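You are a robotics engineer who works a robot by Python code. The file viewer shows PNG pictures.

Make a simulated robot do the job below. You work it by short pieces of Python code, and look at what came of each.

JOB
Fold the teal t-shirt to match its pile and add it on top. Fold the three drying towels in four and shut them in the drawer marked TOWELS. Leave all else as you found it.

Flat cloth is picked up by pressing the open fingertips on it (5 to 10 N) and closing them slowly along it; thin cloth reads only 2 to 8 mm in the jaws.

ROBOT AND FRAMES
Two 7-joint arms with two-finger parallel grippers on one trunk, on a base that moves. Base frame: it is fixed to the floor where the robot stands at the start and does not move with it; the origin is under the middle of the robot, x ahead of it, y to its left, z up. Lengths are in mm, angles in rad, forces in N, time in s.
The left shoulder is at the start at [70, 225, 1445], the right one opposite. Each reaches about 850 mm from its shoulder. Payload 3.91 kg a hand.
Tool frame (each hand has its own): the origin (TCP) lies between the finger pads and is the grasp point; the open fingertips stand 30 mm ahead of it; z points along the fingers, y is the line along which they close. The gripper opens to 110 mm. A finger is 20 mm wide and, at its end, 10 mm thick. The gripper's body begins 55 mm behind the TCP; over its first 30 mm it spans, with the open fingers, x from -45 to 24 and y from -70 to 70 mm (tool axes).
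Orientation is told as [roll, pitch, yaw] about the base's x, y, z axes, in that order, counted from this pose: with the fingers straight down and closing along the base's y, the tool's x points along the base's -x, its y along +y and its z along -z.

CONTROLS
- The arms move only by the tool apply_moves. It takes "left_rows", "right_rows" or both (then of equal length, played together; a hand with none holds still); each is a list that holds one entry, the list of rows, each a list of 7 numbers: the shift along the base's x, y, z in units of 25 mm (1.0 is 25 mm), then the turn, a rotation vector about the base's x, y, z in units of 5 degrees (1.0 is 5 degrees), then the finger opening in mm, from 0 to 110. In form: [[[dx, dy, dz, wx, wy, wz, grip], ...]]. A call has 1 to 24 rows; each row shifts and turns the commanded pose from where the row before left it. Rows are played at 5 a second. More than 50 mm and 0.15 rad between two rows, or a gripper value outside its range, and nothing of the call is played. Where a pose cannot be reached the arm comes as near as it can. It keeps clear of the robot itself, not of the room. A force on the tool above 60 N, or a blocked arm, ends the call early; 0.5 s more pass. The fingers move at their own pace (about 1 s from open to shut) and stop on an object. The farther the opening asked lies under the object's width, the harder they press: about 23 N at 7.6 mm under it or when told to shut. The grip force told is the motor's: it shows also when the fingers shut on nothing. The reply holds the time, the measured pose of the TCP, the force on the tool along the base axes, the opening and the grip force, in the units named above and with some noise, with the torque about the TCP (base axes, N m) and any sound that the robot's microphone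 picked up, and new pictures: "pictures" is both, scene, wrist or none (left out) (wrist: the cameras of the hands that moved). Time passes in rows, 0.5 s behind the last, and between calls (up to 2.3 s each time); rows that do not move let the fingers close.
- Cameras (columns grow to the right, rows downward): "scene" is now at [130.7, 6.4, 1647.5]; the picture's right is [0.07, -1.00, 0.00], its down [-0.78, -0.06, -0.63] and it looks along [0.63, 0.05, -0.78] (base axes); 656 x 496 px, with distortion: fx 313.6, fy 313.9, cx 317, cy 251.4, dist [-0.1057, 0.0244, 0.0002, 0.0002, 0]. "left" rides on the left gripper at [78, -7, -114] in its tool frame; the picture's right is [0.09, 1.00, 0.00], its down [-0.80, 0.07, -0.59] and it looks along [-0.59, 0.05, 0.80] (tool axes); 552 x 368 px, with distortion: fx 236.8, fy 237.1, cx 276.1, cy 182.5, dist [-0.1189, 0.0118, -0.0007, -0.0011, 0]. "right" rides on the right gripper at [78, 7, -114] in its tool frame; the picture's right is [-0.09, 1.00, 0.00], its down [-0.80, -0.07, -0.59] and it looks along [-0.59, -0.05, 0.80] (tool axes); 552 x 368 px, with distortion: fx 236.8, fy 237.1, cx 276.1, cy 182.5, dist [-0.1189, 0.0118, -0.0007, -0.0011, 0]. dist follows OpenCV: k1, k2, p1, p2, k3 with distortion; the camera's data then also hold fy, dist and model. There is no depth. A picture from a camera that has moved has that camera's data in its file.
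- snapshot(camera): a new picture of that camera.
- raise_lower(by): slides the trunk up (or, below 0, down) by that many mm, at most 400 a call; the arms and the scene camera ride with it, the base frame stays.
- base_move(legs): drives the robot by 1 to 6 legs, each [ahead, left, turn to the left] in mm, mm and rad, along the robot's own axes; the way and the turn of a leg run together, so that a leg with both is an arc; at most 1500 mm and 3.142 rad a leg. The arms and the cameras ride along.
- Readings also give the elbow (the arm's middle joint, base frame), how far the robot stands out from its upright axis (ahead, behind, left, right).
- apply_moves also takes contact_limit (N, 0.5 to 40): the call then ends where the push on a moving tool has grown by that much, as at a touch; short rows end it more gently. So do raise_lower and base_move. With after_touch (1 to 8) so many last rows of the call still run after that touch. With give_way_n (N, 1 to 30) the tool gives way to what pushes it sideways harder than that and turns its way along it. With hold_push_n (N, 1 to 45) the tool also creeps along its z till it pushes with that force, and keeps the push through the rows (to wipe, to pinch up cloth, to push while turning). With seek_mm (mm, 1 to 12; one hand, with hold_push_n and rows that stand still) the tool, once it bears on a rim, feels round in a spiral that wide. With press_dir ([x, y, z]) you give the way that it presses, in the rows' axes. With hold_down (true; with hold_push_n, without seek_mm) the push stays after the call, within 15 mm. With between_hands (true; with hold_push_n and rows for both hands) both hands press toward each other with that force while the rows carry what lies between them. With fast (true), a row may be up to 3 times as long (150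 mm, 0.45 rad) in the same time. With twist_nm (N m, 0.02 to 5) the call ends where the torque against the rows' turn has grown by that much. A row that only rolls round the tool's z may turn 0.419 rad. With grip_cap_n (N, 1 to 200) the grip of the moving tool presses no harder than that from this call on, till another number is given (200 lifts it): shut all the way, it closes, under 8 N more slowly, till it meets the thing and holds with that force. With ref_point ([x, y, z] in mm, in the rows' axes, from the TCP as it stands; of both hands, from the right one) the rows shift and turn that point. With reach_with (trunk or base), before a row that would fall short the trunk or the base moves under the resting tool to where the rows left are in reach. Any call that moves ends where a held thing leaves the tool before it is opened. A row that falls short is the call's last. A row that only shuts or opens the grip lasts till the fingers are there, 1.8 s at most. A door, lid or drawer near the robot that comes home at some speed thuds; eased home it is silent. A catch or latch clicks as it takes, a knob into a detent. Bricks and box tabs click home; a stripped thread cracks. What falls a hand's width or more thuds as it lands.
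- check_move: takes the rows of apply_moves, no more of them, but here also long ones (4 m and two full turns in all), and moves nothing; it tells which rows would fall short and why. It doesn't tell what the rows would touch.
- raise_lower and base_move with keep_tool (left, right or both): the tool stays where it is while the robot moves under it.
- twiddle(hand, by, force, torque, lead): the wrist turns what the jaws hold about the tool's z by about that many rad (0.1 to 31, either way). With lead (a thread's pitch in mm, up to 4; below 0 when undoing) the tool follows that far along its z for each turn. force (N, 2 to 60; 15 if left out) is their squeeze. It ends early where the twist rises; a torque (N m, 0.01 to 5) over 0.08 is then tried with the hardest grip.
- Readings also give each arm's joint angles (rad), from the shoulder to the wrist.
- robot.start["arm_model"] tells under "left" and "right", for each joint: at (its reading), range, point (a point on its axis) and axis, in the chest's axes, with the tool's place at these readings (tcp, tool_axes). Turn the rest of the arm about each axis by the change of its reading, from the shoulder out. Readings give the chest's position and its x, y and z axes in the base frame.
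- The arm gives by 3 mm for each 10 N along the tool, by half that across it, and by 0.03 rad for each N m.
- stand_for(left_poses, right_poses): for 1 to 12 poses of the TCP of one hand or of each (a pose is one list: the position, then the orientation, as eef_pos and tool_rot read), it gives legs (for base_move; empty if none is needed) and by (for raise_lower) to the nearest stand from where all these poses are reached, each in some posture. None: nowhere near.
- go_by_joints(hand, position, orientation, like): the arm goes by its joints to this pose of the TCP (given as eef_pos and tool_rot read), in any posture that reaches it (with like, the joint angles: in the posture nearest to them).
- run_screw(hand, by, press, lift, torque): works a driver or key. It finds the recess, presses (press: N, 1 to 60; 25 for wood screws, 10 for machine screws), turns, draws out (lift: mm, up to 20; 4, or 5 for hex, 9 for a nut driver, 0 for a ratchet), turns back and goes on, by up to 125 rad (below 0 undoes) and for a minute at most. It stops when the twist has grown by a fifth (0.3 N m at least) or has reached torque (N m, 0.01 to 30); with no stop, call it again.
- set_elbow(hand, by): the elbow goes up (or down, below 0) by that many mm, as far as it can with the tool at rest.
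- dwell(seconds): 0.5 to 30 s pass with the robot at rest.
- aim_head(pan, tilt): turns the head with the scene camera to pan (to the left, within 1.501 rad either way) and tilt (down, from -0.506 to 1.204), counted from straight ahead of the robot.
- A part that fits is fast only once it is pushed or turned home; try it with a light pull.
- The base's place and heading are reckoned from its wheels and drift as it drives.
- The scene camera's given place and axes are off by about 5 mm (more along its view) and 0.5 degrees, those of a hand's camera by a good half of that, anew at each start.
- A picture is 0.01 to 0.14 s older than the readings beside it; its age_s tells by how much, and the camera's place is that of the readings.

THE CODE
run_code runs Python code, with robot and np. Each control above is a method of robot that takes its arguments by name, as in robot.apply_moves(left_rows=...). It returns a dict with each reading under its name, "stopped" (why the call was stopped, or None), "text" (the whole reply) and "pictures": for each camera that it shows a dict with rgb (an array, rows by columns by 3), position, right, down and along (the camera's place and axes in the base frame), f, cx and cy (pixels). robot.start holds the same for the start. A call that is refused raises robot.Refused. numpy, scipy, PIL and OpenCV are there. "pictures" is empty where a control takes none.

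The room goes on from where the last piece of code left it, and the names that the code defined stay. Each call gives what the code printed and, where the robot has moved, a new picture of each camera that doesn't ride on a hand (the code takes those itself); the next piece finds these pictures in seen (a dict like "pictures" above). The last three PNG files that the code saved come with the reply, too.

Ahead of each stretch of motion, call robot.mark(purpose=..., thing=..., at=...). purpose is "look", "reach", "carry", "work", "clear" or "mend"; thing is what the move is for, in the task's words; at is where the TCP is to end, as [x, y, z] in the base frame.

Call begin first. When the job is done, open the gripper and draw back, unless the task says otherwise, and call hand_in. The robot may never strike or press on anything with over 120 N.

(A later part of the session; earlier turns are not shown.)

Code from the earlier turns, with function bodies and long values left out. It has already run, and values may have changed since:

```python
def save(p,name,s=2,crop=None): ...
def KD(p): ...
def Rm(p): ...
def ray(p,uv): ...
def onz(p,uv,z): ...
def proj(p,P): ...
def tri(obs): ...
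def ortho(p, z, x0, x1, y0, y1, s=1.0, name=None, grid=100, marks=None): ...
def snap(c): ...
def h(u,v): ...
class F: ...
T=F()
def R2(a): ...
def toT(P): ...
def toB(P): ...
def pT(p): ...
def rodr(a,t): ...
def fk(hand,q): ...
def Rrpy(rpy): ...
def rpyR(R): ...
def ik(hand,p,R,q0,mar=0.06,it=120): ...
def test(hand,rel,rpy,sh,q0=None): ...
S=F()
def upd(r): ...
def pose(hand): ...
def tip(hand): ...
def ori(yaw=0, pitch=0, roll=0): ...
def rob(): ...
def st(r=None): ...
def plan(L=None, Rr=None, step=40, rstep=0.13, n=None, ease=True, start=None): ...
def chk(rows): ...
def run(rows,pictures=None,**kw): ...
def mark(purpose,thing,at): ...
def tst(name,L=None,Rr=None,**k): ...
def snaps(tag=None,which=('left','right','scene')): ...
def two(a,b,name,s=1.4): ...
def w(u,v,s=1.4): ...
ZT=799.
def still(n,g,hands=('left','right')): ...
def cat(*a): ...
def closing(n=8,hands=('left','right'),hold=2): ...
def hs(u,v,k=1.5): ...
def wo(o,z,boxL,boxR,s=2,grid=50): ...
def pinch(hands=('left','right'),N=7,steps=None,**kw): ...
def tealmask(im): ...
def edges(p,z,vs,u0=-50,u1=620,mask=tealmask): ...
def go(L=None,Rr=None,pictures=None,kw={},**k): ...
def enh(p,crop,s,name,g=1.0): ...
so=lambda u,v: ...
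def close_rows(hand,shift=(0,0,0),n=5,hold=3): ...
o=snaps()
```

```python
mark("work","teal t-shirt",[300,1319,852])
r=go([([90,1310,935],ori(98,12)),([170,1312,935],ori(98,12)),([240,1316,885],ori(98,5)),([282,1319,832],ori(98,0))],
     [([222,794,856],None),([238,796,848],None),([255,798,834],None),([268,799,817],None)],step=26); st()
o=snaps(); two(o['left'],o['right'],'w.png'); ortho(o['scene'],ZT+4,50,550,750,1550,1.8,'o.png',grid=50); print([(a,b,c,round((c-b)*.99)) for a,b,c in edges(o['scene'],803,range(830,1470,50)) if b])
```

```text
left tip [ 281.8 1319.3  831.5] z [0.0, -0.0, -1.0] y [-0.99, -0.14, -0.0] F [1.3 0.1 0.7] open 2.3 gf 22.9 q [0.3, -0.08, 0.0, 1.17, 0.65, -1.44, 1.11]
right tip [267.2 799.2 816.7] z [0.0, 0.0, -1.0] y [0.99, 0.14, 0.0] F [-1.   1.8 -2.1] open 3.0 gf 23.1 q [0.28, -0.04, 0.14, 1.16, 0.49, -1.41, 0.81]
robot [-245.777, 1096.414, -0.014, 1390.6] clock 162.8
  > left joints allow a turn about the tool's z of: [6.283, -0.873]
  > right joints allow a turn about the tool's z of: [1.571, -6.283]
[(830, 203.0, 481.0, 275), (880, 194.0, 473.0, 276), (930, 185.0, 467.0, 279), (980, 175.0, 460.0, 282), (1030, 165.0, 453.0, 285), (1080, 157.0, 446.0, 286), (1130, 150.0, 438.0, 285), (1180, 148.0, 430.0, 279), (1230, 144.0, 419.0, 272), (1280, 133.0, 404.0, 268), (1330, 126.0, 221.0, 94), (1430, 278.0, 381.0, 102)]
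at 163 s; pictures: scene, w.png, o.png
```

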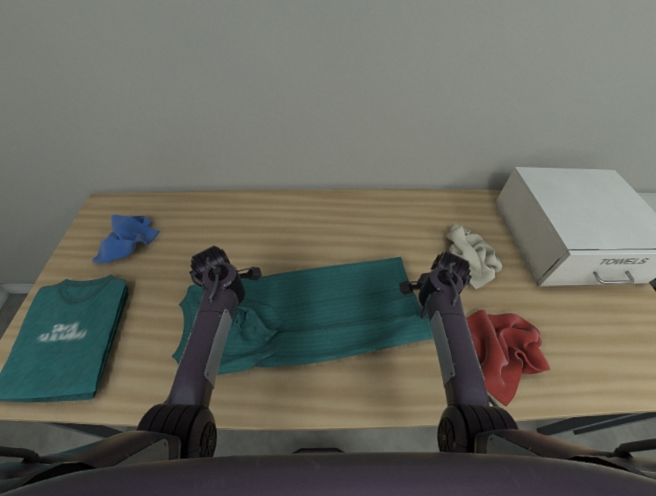

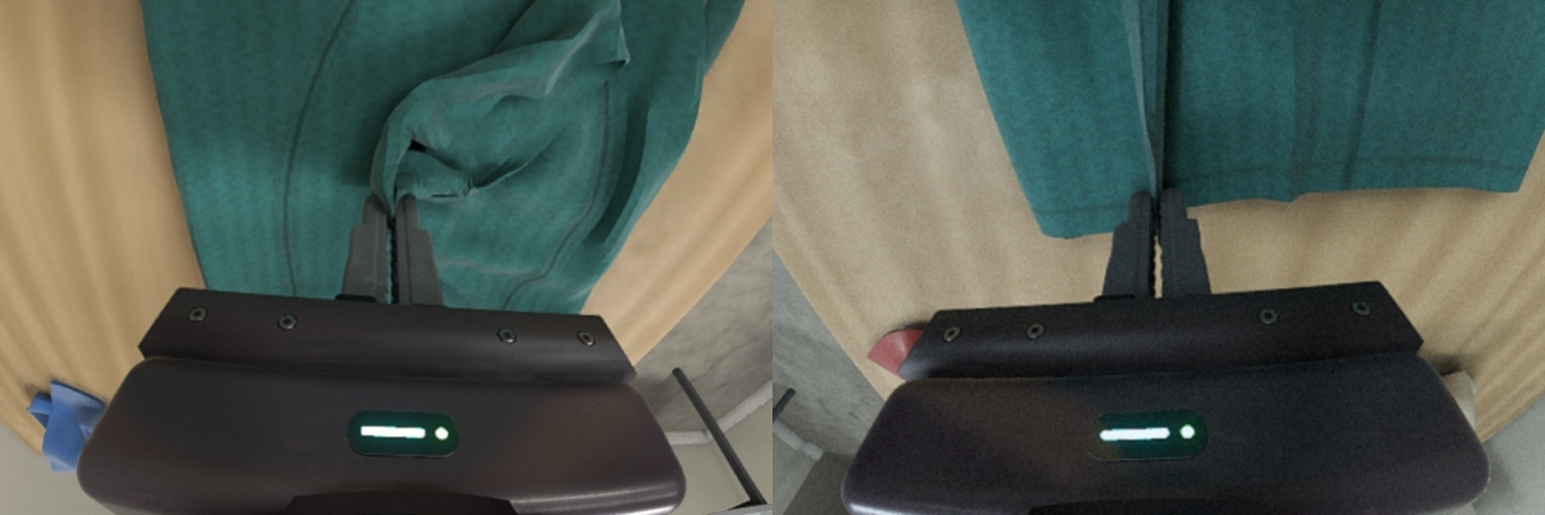

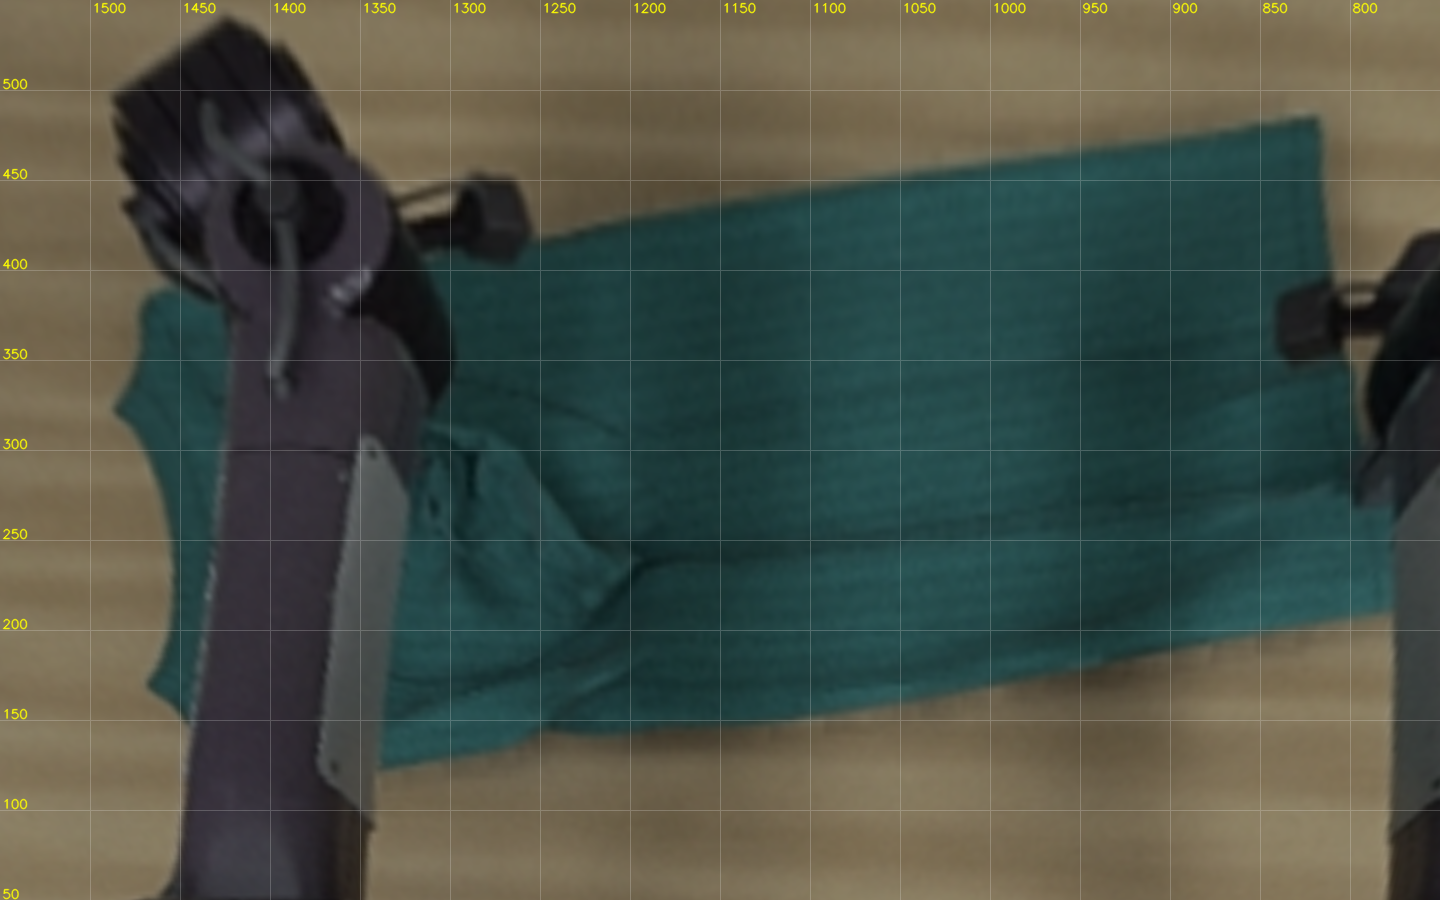

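```python
r=go([([298,1321,823],None)],[([274,800,815],None)],step=10)
mark("clear","teal t-shirt",[350,1330,930])
r=run({'left_rows':[[0,0,0,0,0,0,30.]],'right_rows':[[0,0,0,0,0,0,30.]]})
r=go([([325,1324,824],None),([350,1326,845],None),([365,1290,915],ori(80,10),44)],[([298,803,815],None),([320,806,832],None),([315,800,900],ori(-70,0),44)],step=25); st()
o=snaps(); two(o['left'],o['right'],'w.png'); ortho(o['scene'],ZT+4,50,550,750,1550,1.8,'o.png',grid=50); print([(a,b,c,round((c-b)*.99)) for a,b,c in edges(o['scene'],803,range(830,1470,50)) if b])
```

```text
left tip [ 364.9 1289.6  915.2] z [0.17, 0.0, -0.98] y [-0.97, 0.17, -0.17] F [ 1.   1.2 -2.9] open 42.6 gf 0.1 q [0.43, -0.07, -0.08, 1.22, 0.54, -1.46, 0.97]
right tip [314.8 800.2 900.1] z [0.0, -0.0, -1.0] y [0.94, 0.34, 0.0] F [-0.8  1.5 -2.7] open 45.2 gf 0.1 q [0.41, 0.04, 0.03, 1.21, 0.44, -1.62, 0.72]
robot [-245.777, 1096.414, -0.014, 1390.6] clock 167.0
  > left joints allow a turn about the tool's z of: [6.283, -1.222]
  > right joints allow a turn about the tool's z of: [3.491, -5.76]
[(830, 205.0, 481.0, 273), (880, 195.0, 474.0, 276), (930, 184.0, 467.0, 280), (980, 174.0, 460.0, 283), (1030, 165.0, 454.0, 286), (1080, 156.0, 446.0, 287), (1130, 151.0, 438.0, 284), (1180, 149.0, 430.0, 278), (1230, 145.0, 419.0, 271), (1280, 141.0, 411.0, 267), (1330, 135.0, 351.0, 214)]
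at 167 s; pictures: scene, w.png, o.png
```

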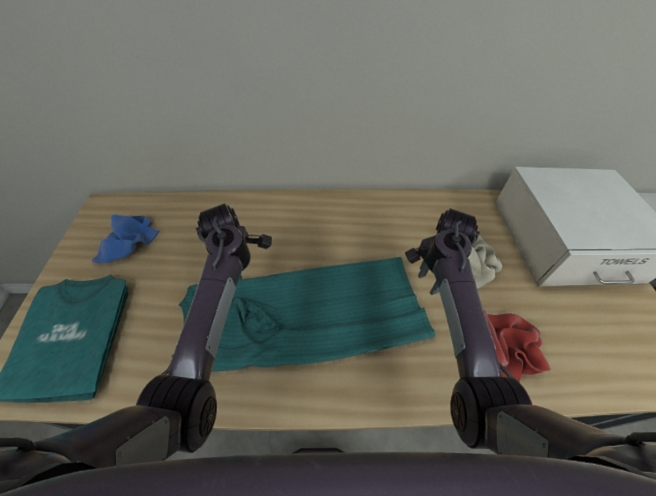

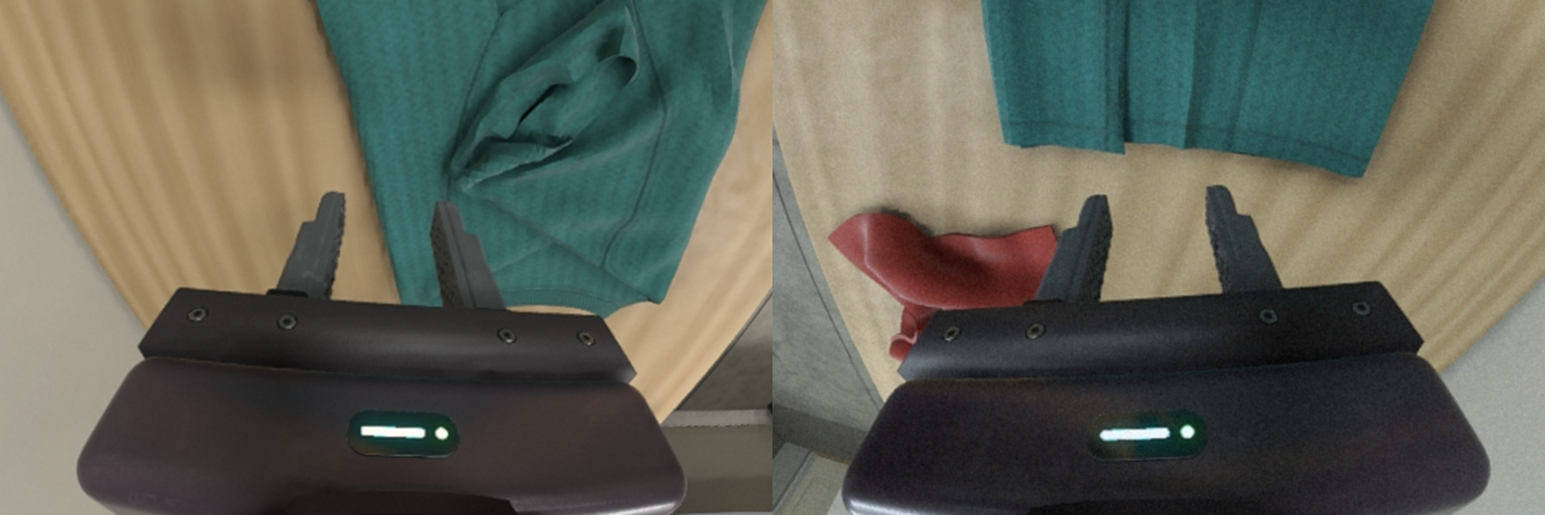

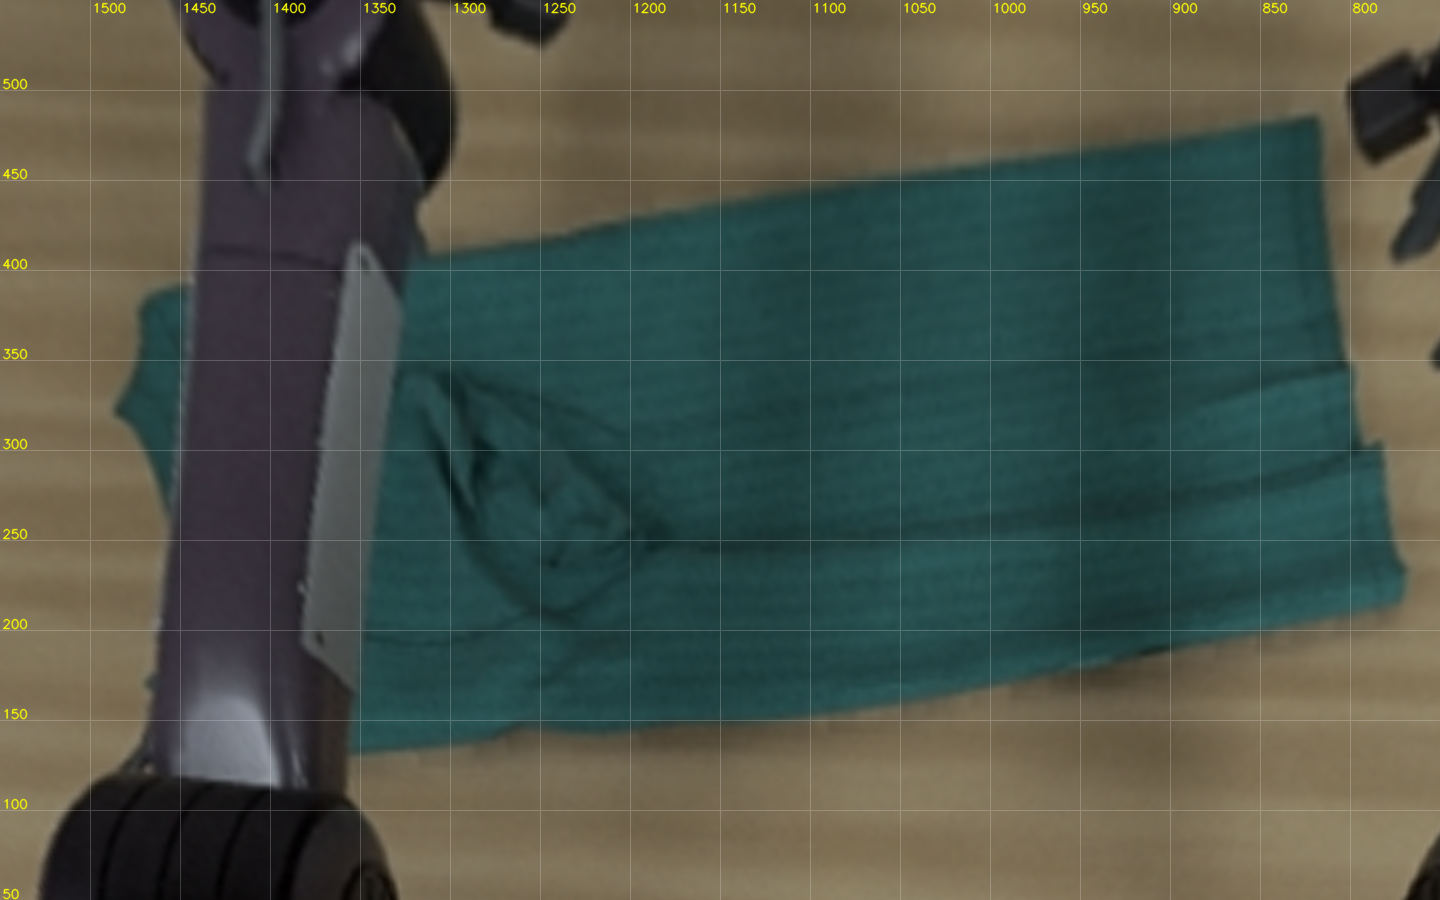

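```python
print('shoulder near',onz(o['left'],[w(661,303),w(618,309)],805))
def leg_to(u,v,hd,frm=None):
    r0=rob() if frm is None else frm; th=hd-r0[2]; a=r0[2]+th/2
    d=np.array([u-r0[0],v-r0[1],0])@R2(a); k=1/np.sinc(th/2/np.pi)
    return [float(d[0]*k),float(d[1]*k),float(th)]
def drive(u,v,hd,**kw):
    r=upd(robot.base_move(legs=[leg_to(u,v,hd)],**kw)); st(); return r
mark("reach","teal t-shirt",[466,833,832])
r=drive(-238,1000,np.radians(-40))
o=snaps(which=('scene',)); ortho(o['scene'],ZT,-100,850,300,1600,1.1,'o.png')
tst('hover',[([466,833,945],ori(9,8),40)],[([120,640,935],ori(-40,12),40),([225,791,945],ori(9,14),40)][1:])
```

```text
shoulder near [[ 120.6 1449.7  805. ]
 [ 161.7 1459.8  805. ]]
left tip [364.3 777.6 915. ] z [0.14, -0.1, -0.98] y [-0.66, 0.73, -0.17] F [ 0.6 -1.4  0.6] open 42.6 gf 0.1 q [0.43, -0.07, -0.08, 1.22, 0.54, -1.46, 0.97]
right tip [ 24.3 422.  900.6] z [0.0, -0.0, -1.0] y [0.95, -0.31, 0.0] F [ 1.1  0.2 -2.5] open 45.2 gf 0.1 q [0.41, 0.04, 0.03, 1.21, 0.44, -1.62, 0.72]
robot [-236.62, 998.077, -0.672, 1390.6] clock 169.4
hover 17 every row is in reach
at 169 s; pictures: scene, o.png
```

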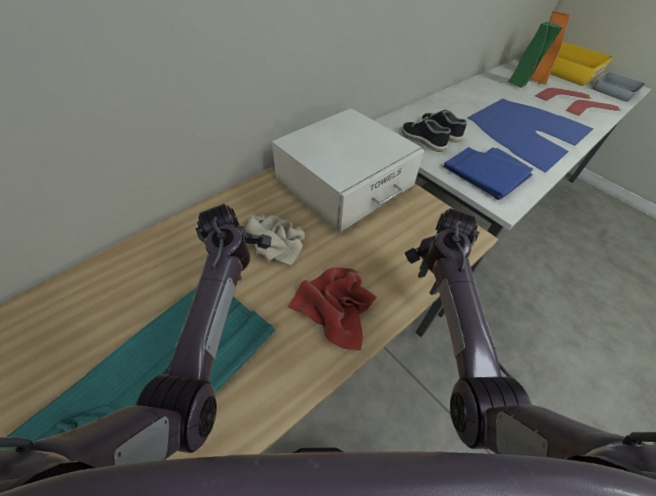

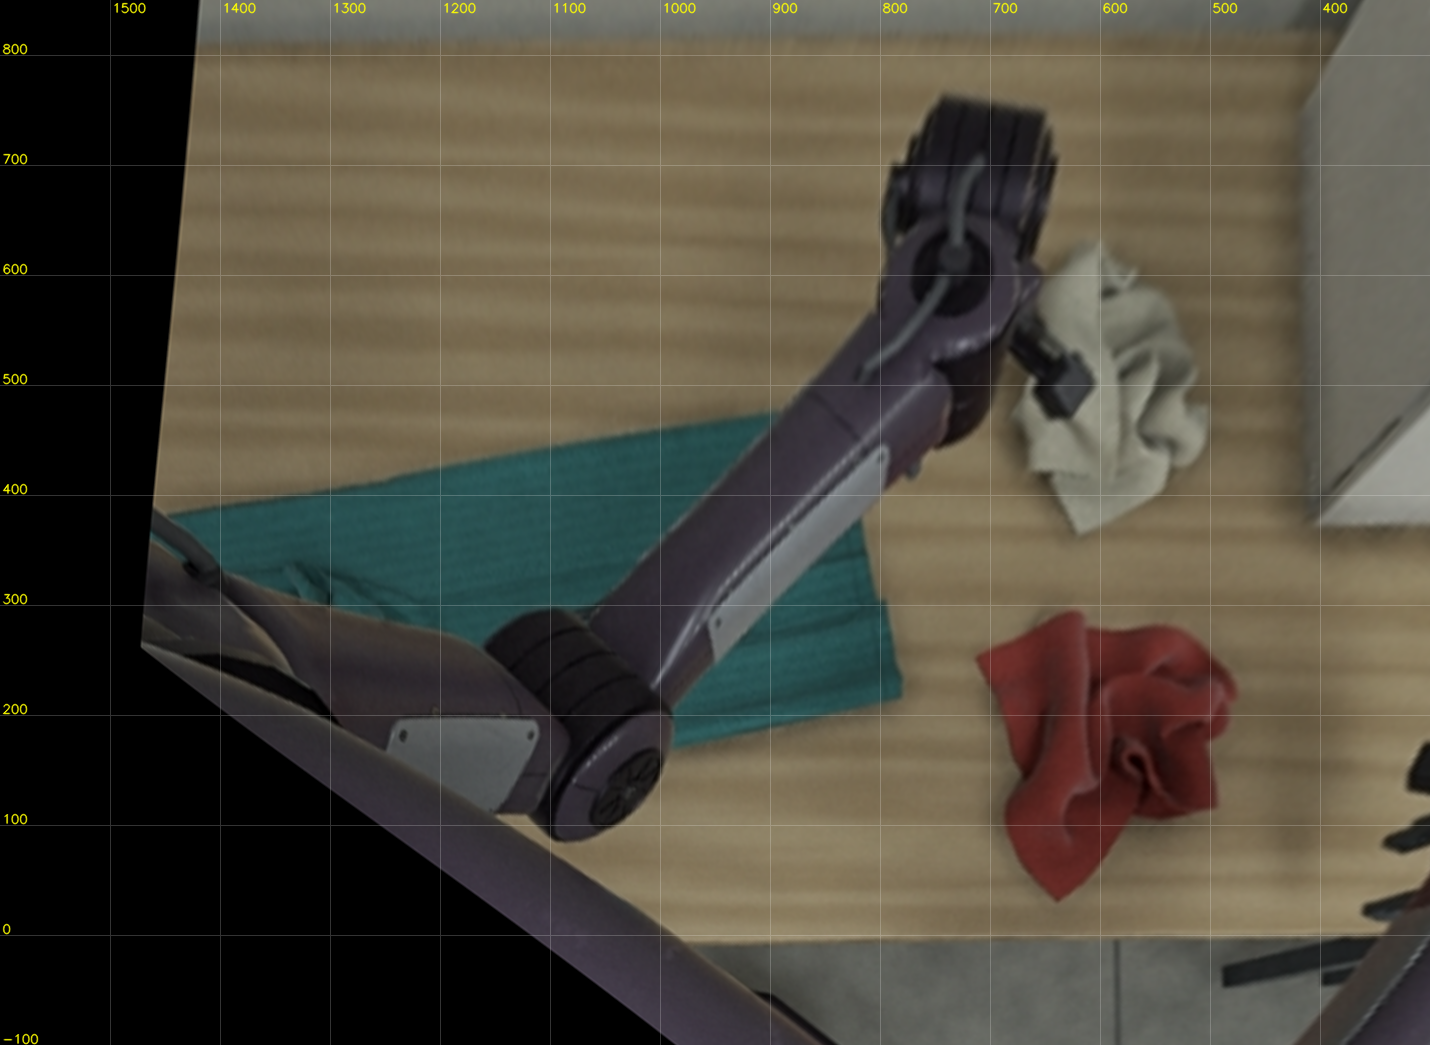

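```python
r=go([([466,838,935],ori(9,8),40)],[([225,796,935],ori(9,14),40)],step=40)
r=upd(robot.raise_lower(by=-90)); st()
o=snaps(); two(o['left'],o['right'],'w.png'); wo(o,804,(330,560,730,950),(100,330,700,920),3,20)
```

```text
left tip [465.  836.7 846. ] z [0.14, -0.0, -0.99] y [-0.15, 0.99, -0.02] F [-0.2  0.2 -0.1] open 39.5 gf 0.1 q [0.63, 0.1, 0.03, 0.98, 0.15, -1.49, 0.61]
right tip [224.5 796.9 845.7] z [0.24, 0.0, -0.97] y [-0.15, 0.99, -0.04] F [ 0.7  1.3 -1.1] open 42.2 gf 0.0 q [0.53, -0.18, -0.7, 1.18, -1.0, -1.33, 0.9]
robot [-236.638, 997.978, -0.674, 1300.7] clock 176.7
at 177 s; pictures: scene, w.png, wo.png
```

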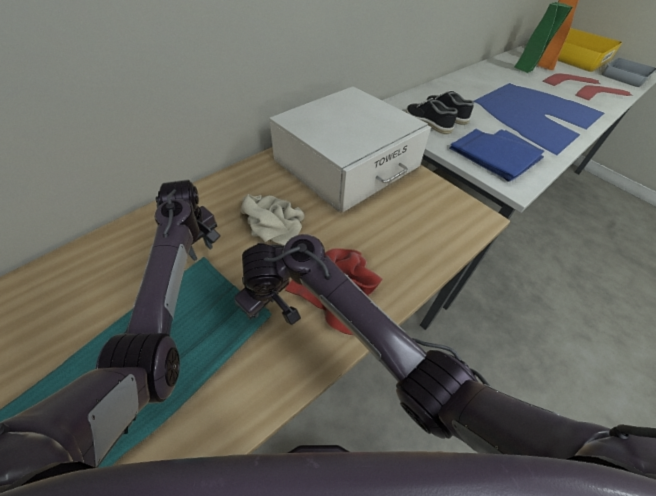

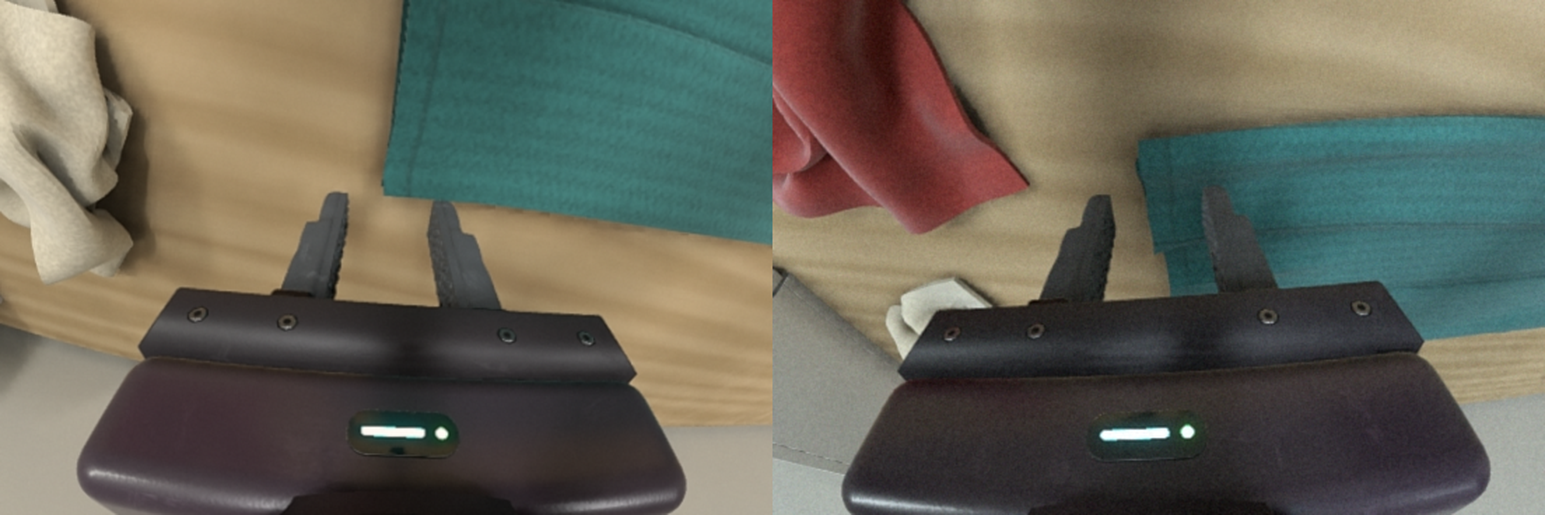

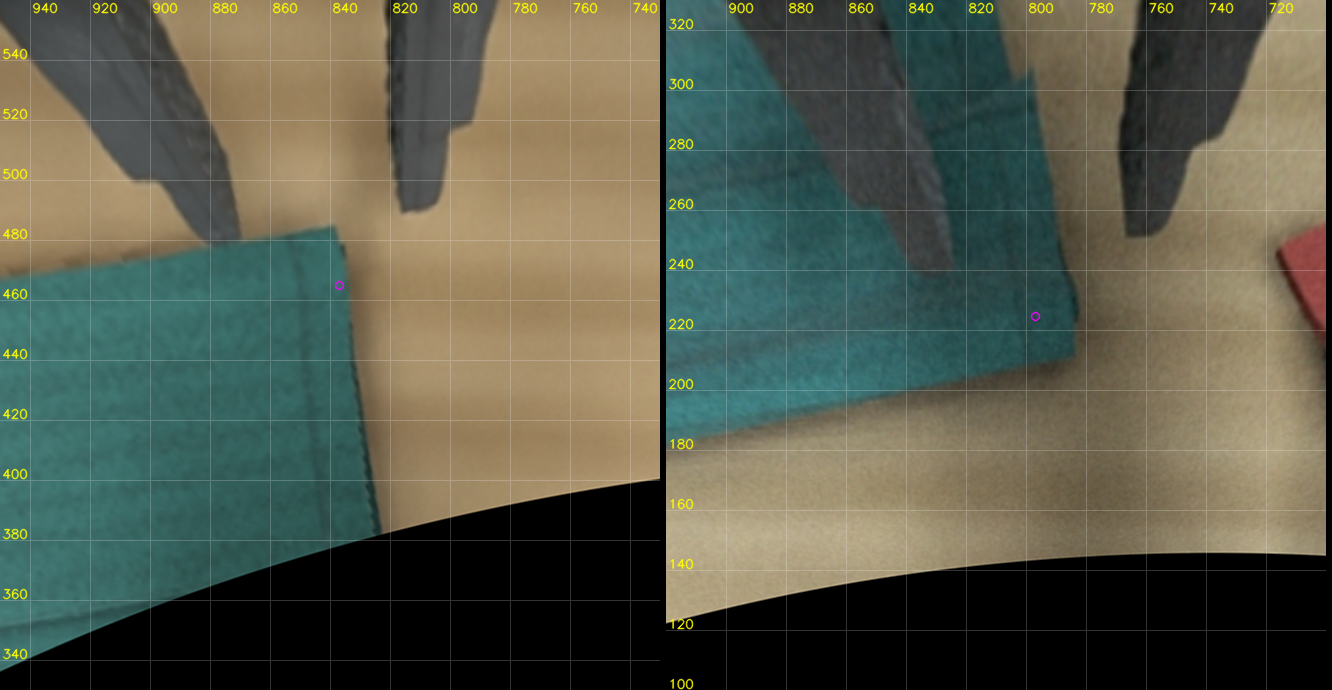

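```python
def close_rows(hand,shift=(0,0,0),n=5,hold=1):
    g0=S.g[hand]; d=(np.array(shift,float)@R2(T.th).T)/25
    gs=list(np.linspace(g0,14,n))[1:]+[0.]
    rows=[[0,0,0,0,0,0,float(x)] for x in gs]+[[0,0,0,0,0,0,0.] for _ in range(hold)]
    if np.any(shift):
        for i in range(1,n+1): rows[i][:3]=(d/n).tolist()
    return {hand+'_rows':rows}
r=go([([469,853,810],ori(11,2,3),42)],[([221,803,810],ori(11,3,3),42)],step=18)
r=run(still(4,None),hold_push_n=7); st()
o=snaps(which=('left','right')); two(o['left'],o['right'],'w0.png')
```

```text
left tip [469.  853.  803.3] z [0.03, 0.05, -1.0] y [-0.19, 0.98, 0.05] F [ 0.2 -0.6  5.7] open 41.4 gf 0.6 q [0.77, 0.12, 0.06, 0.64, 0.13, -1.41, 0.62]
right tip [222.4 802.4 801.9] z [0.06, 0.06, -1.0] y [-0.19, 0.98, 0.04] F [-2.2 -1.6  7.8] open 42.2 gf 0.2 q [0.88, -0.28, -0.99, 0.62, -1.2, -0.9, 1.17]
robot [-236.638, 997.978, -0.674, 1300.9] clock 180.8
  > left joints allow a turn about the tool's z of: [4.538, -2.967]
  > right joints allow a turn about the tool's z of: [0.175, -4.712]
at 181 s; pictures: scene, w0.png
```

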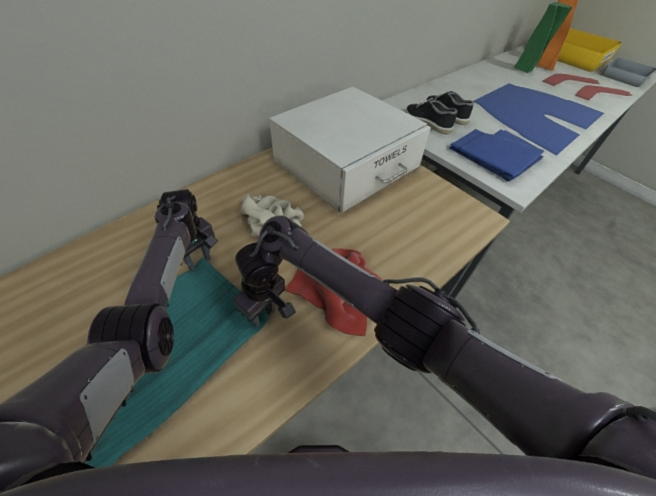

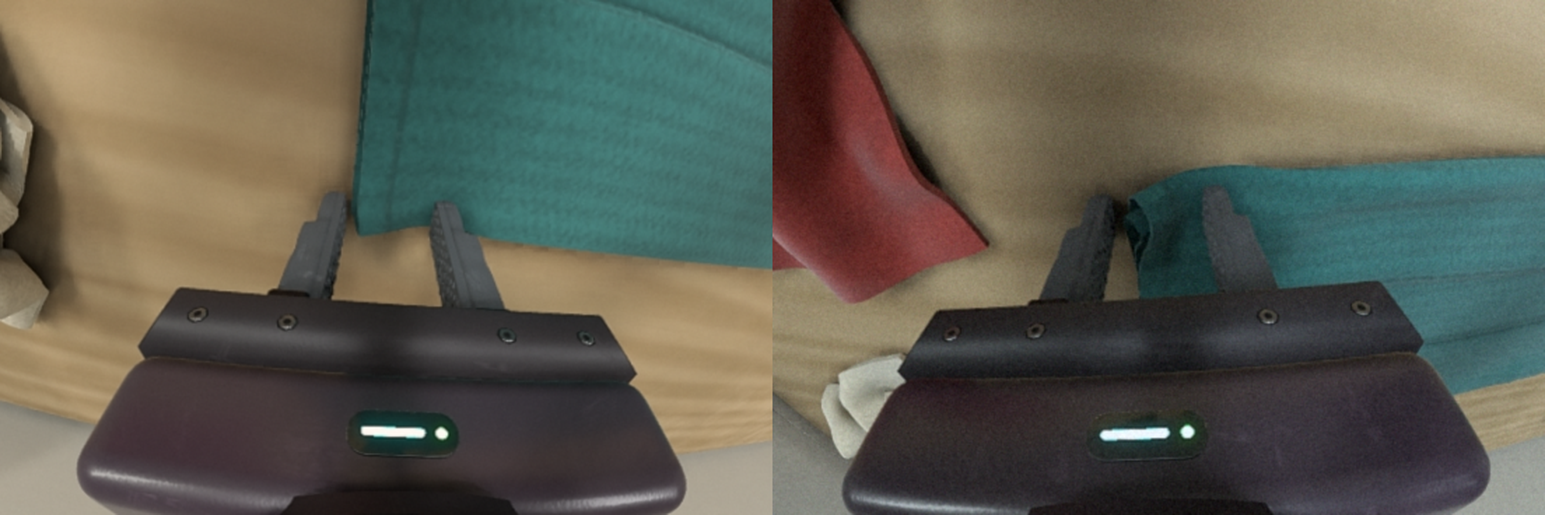

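```python
mark("work","teal t-shirt",[380,1450,850])
rows={**close_rows('left',(-3,14,0)),**close_rows('right',(-3,14,0))}; print(chk(rows))
r=run(rows); st()
r=go([([463,880,850],ori(11,6,0))],[([216,830,850],ori(11,12,0))],step=18); st()
o=snaps(); two(o['left'],o['right'],'w.png')
```

```text
every row is in reach
left tip [466.8 866.1 805.2] z [0.04, 0.05, -1.0] y [-0.19, 0.98, 0.04] F [ 0.5 -3.4  4.4] open 8.0 gf 12.7 q [0.7, 0.12, 0.08, 0.74, 0.13, -1.45, 0.6]
right tip [220.7 814.9 802.6] z [0.06, 0.05, -1.0] y [-0.19, 0.98, 0.04] F [ 2.3 -3.9  9.8] open 6.5 gf 8.6 q [0.9, -0.29, -1.08, 0.63, -1.22, -0.84, 1.26]
robot [-236.558, 997.862, -0.674, 1300.5] clock 182.9
  > left joints allow a turn about the tool's z of: [4.712, -3.142]
  > right joints allow a turn about the tool's z of: [0.0, -4.014]
left tip [462.6 881.4 847.2] z [0.1, 0.01, -0.99] y [-0.19, 0.98, -0.01] F [-1.3 -1.9 -0.8] open 6.5 gf 8.3 q [0.55, 0.13, 0.1, 1.1, 0.15, -1.57, 0.57]
right tip [214.4 831.3 845.5] z [0.2, 0.0, -0.98] y [-0.19, 0.98, -0.03] F [ 0.6 -0.6 -1.4] open 3.8 gf 23.4 q [0.82, -0.16, -1.09, 1.06, -1.31, -0.97, 1.49]
robot [-236.62, 998.077, -0.674, 1300.4] clock 184.2
  > left joints allow a turn about the tool's z of: [5.236, -4.887]
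  > right joints allow a turn about the tool's z of: [1.047, -5.236]
at 185 s; pictures: scene, w.png
```

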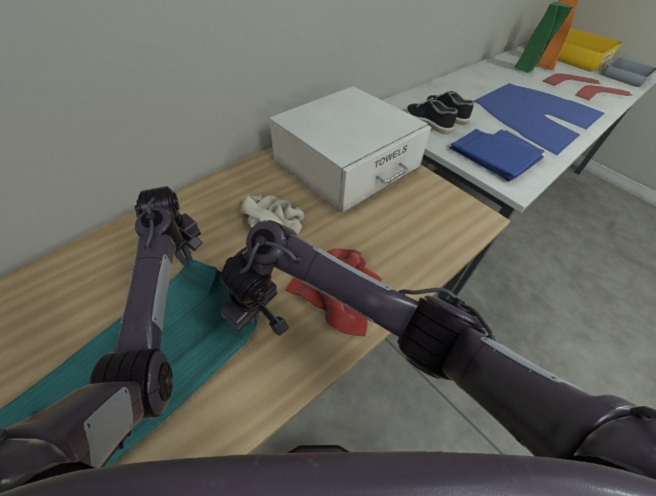

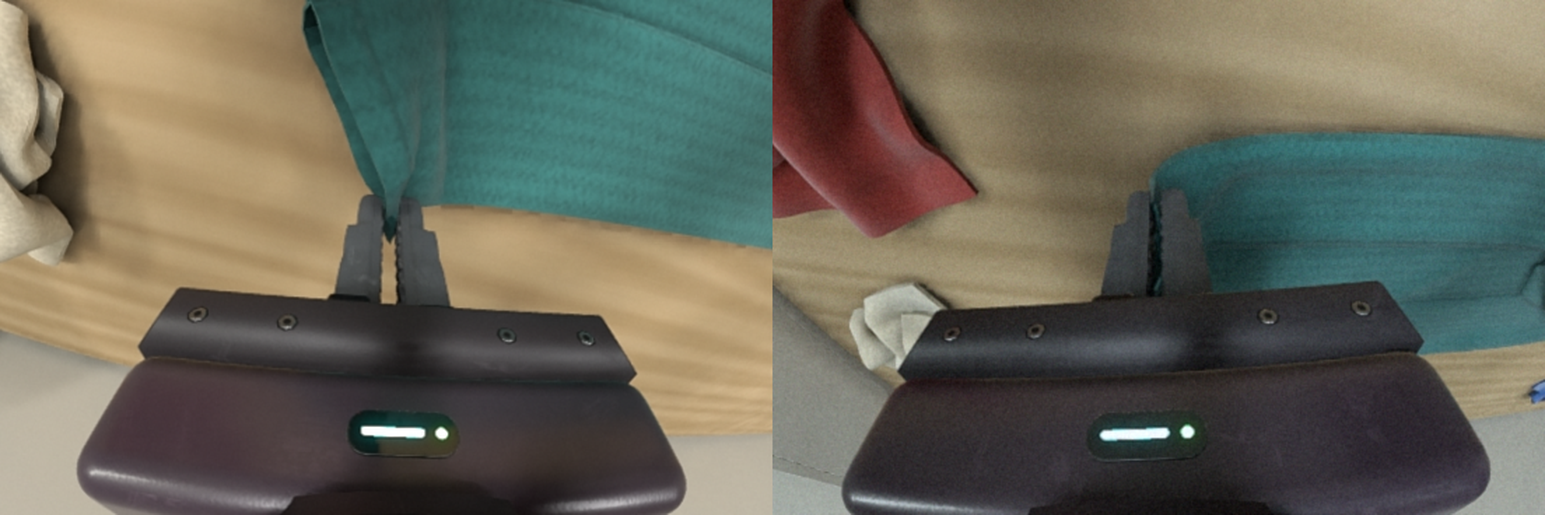

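```python
D=np.array([-60,490,0])
tst('all',[([460,900,905],ori(11,12)),([457,915,935],ori(10,16)),(np.array([375,1463,826])-D,ori(8,8))],[([211,850,905],ori(11,20)),([207,866,935],ori(10,24)),(np.array([130,1435,826])-D,ori(8,14))],step=25)
print(toT(S.last['right_elbow']),toT(S.last['left_elbow']))
save(o['scene'],'s.png',5,(120,220,340,400))
```

```text
all 11 right hand would fall short: row 11 (row 11: the arm would meet the robot's body; short by 18.0 mm and 0.017 rad; the last pose is in reach with the trunk moved by -250.0 mm; with reach_with the robot looks for a place from which the rows are in reach)
[-109.9  690.  1108. ] [ 118.3 1052.3 1058. ]
at 185 s; pictures: scene, s.png
```

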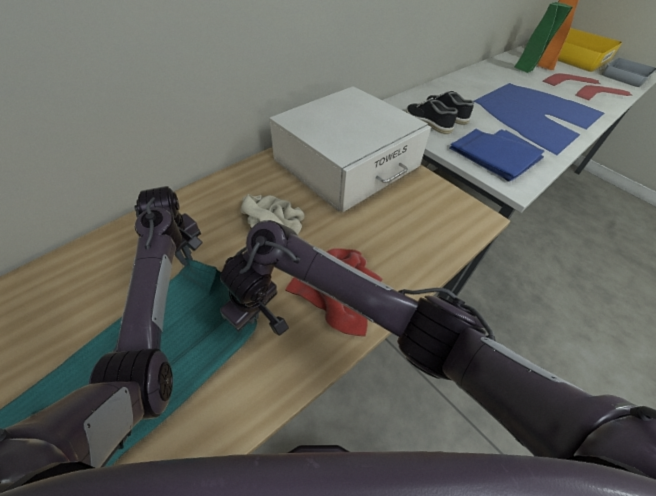

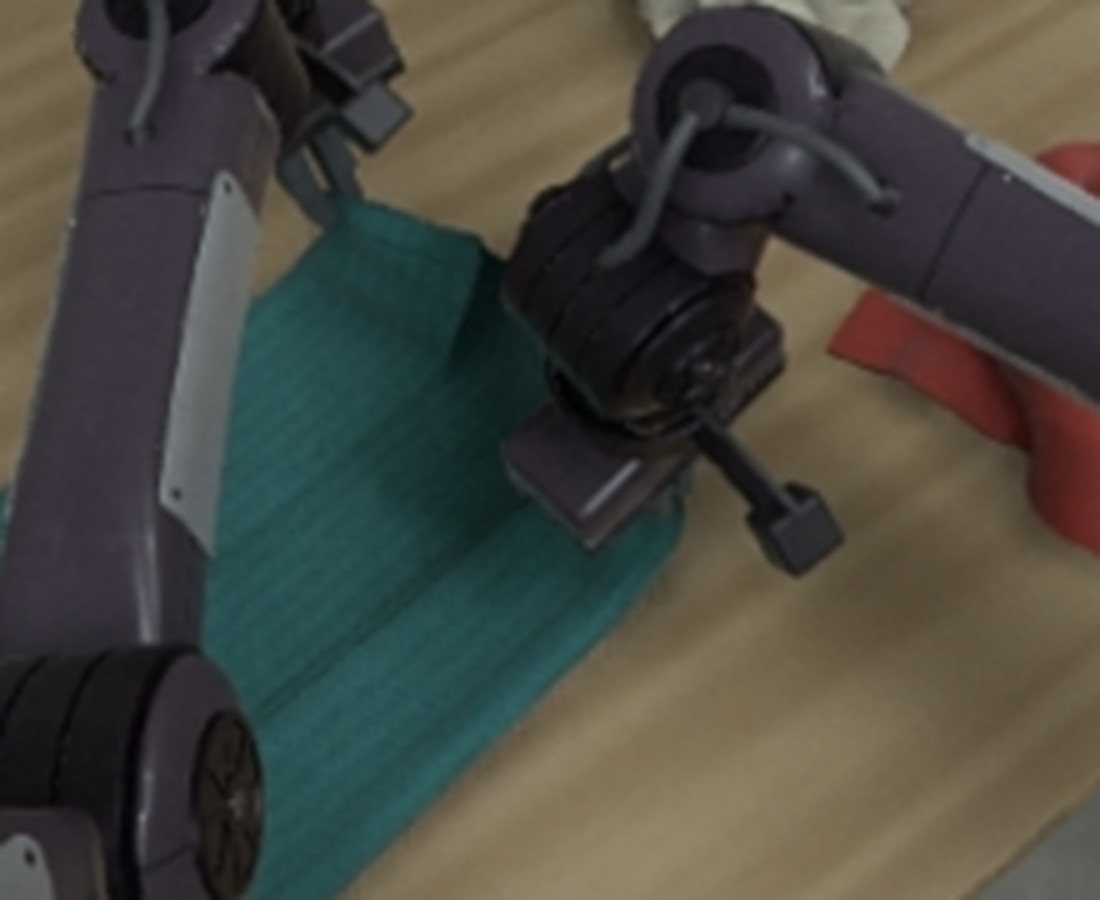

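```python
D=np.array([-68,530,0])
tst('all',[([461,892,895],ori(11,11)),([459,900,915],ori(10,14)),(np.array([375,1463,826])-D,ori(8,8))],[([211,842,895],ori(11,18)),([208,850,915],ori(10,22)),(np.array([130,1435,826])-D,ori(8,14))],step=25)
r=go([([461,892,895],ori(11,11)),([459,900,915],ori(10,14))],[([211,842,895],ori(11,18)),([207,852,915],ori(10,22))],step=22)
r0=rob(); r=drive(r0[0]+D[0]*0.985,r0[1]+D[1]*0.985,r0[2])
o=snaps(); two(o['left'],o['right'],'w.png'); ortho(o['scene'],ZT+4,0,600,950,1750,1.6,'o.png',grid=50)
```

```text
all 9 every row is in reach
left tip [ 394.8 1429.   915.3] z [0.24, -0.01, -0.97] y [-0.17, 0.98, -0.05] F [-0.9 -1.  -0.9] open 6.5 gf 8.7 q [0.43, 0.18, 0.06, 1.44, 0.17, -1.66, 0.57]
right tip [ 143.3 1381.7  914.8] z [0.38, 0.0, -0.93] y [-0.15, 0.99, -0.06] F [ 2.1  0.6 -1. ] open 3.8 gf 22.8 q [0.78, -0.08, -1.07, 1.42, -1.42, -1.08, 1.72]
robot [-302.877, 1526.224, -0.676, 1301.3] clock 189.6
at 190 s; pictures: scene, w.png, o.png
```

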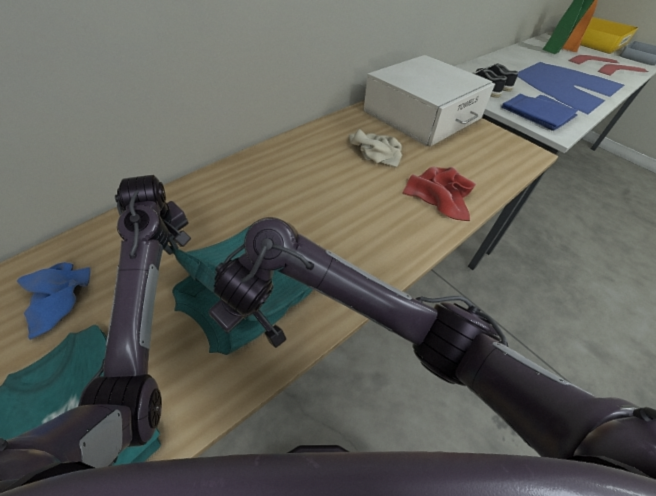

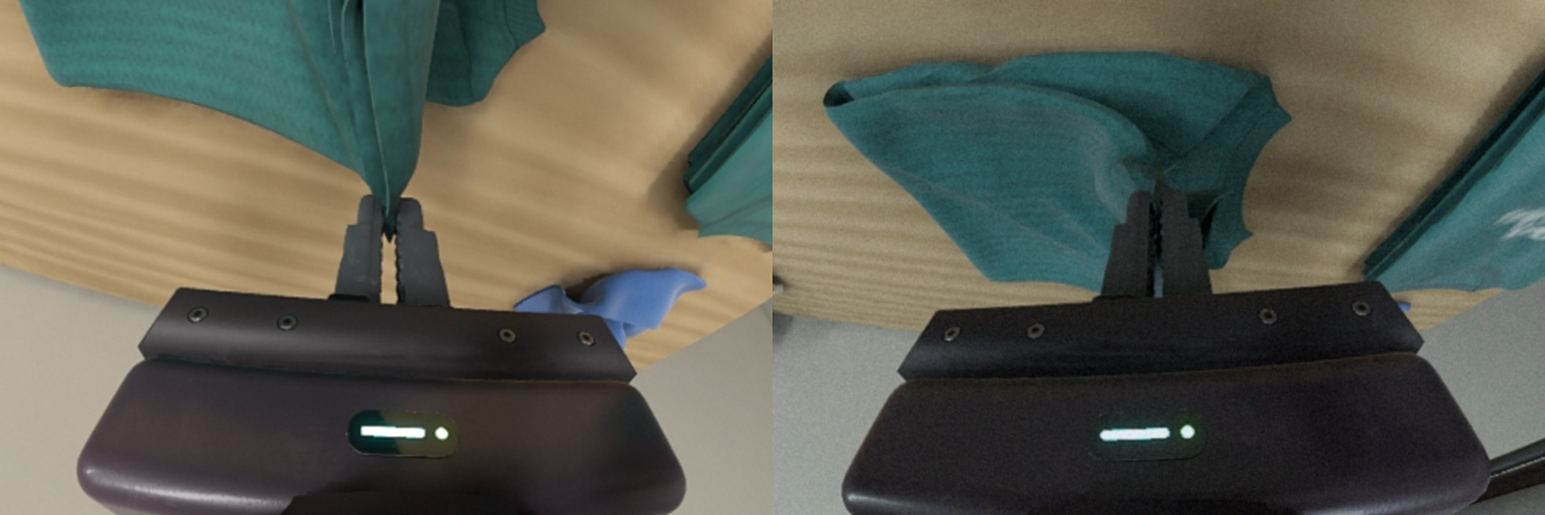

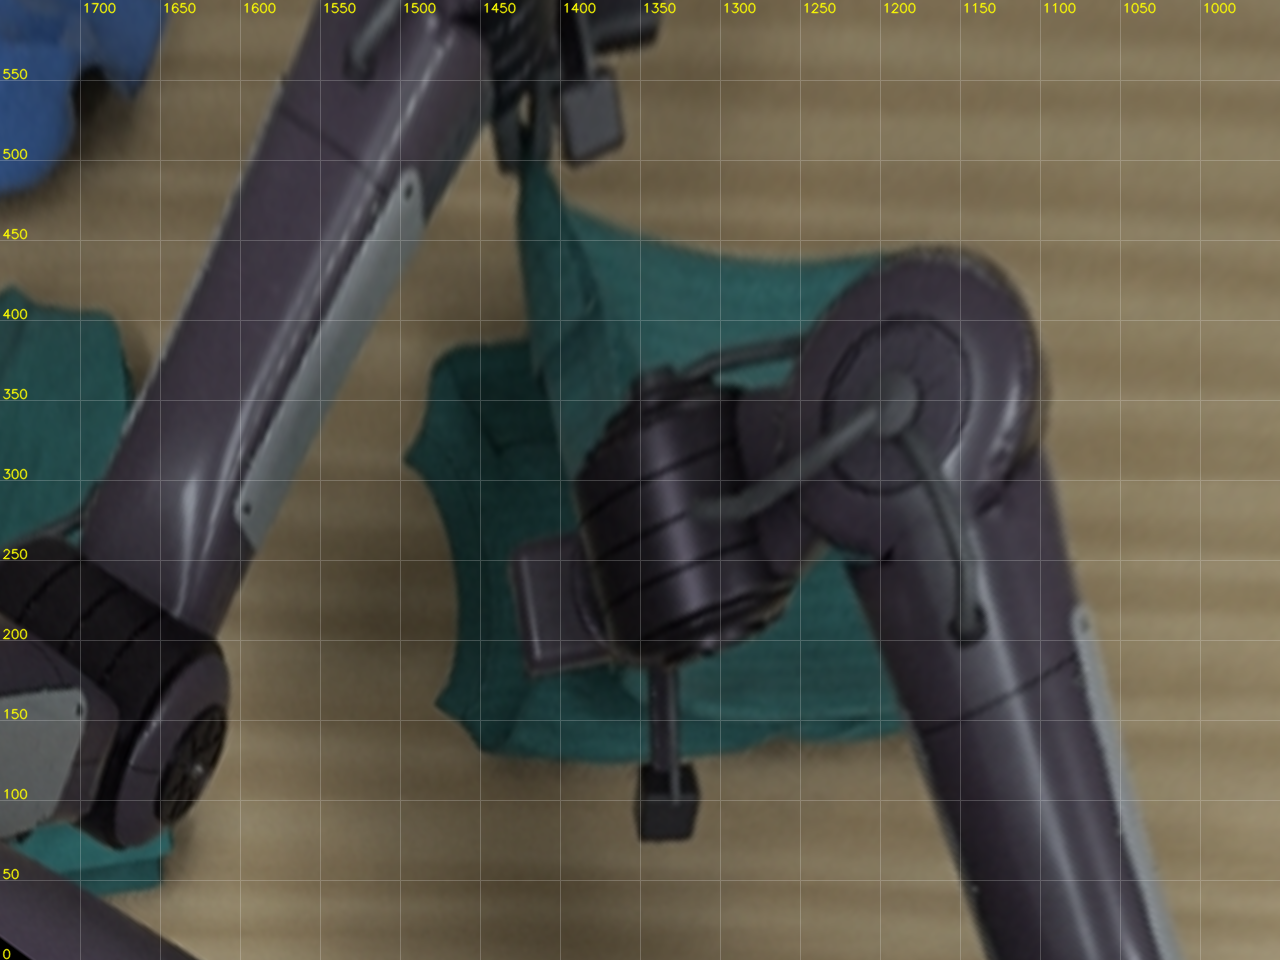

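```python
print('far corner',tri([(o['left'],w(476,101)),(o['right'],w(1222,266))]))
print('far collar',tri([(o['left'],w(546,30)),(o['right'],w(1252,235))]))
print('fold far',tri([(o['left'],w(60,85)),(o['right'],w(990,280))]))
print('near corner, near collar, fold near',onz(o['right'],[w(1270,78),w(1292,115)],804),onz(o['right'],w(823,100),815))
print('pile corner',tri([(o['left'],w(700,236)),(o['right'],w(1368,279))]))
```

```text
far corner (array([ 371.8, 1476.4,  809.8]), [array([-3. , -0.9]), array([1.7, 0.3])])
far collar (array([ 317.7, 1500.9,  798.5]), [array([-4.6, -1.6]), array([2.6, 0.8])])
fold far (array([ 430.1, 1166. ,  818.6]), [array([-3.4,  0.8]), array([ 1.6, -1.1])])
near corner, near collar, fold near [[ 129.1 1450.7  804. ]
 [ 155.1 1476.4  804. ]] [ 151.9 1121.3  815. ]
pile corner (array([ 402.8, 1712.6,  815.7]), [array([-11.3, -11.8]), array([6.9, 7.9])])
at 190 s; pictures: none, as the robot has not moved
```

```python
r=go([([384,1451,868],ori(9,10)),([375,1463,822],ori(8,6))],[([136,1412,868],ori(9,17)),([131,1432,822],ori(8,12))],step=20); st()
o=snaps(); two(o['left'],o['right'],'w.png'); ortho(o['scene'],ZT+10,0,600,950,1750,1.6,'o.png',grid=50)
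```

```text
left tip [ 374.7 1462.4  822. ] z [0.11, -0.0, -0.99] y [-0.14, 0.99, -0.02] F [ 0.5 -1.5  2.5] open 6.8 gf 9.4 q [0.37, 0.13, 0.2, 1.27, 0.12, -1.56, 0.47]
right tip [ 131.7 1431.6  822.3] z [0.21, 0.0, -0.98] y [-0.14, 0.99, -0.03] F [ 1.4 -0.5  1.3] open 3.8 gf 22.9 q [0.76, -0.23, -1.23, 1.07, -1.21, -1.0, 1.6]
robot [-302.858, 1526.322, -0.676, 1302.1] clock 191.6
  > left joints allow a turn about the tool's z of: [5.236, -2.618]
  > right joints allow a turn about the tool's z of: [0.0, -3.142]
at 192 s; pictures: scene, w.png, o.png
```

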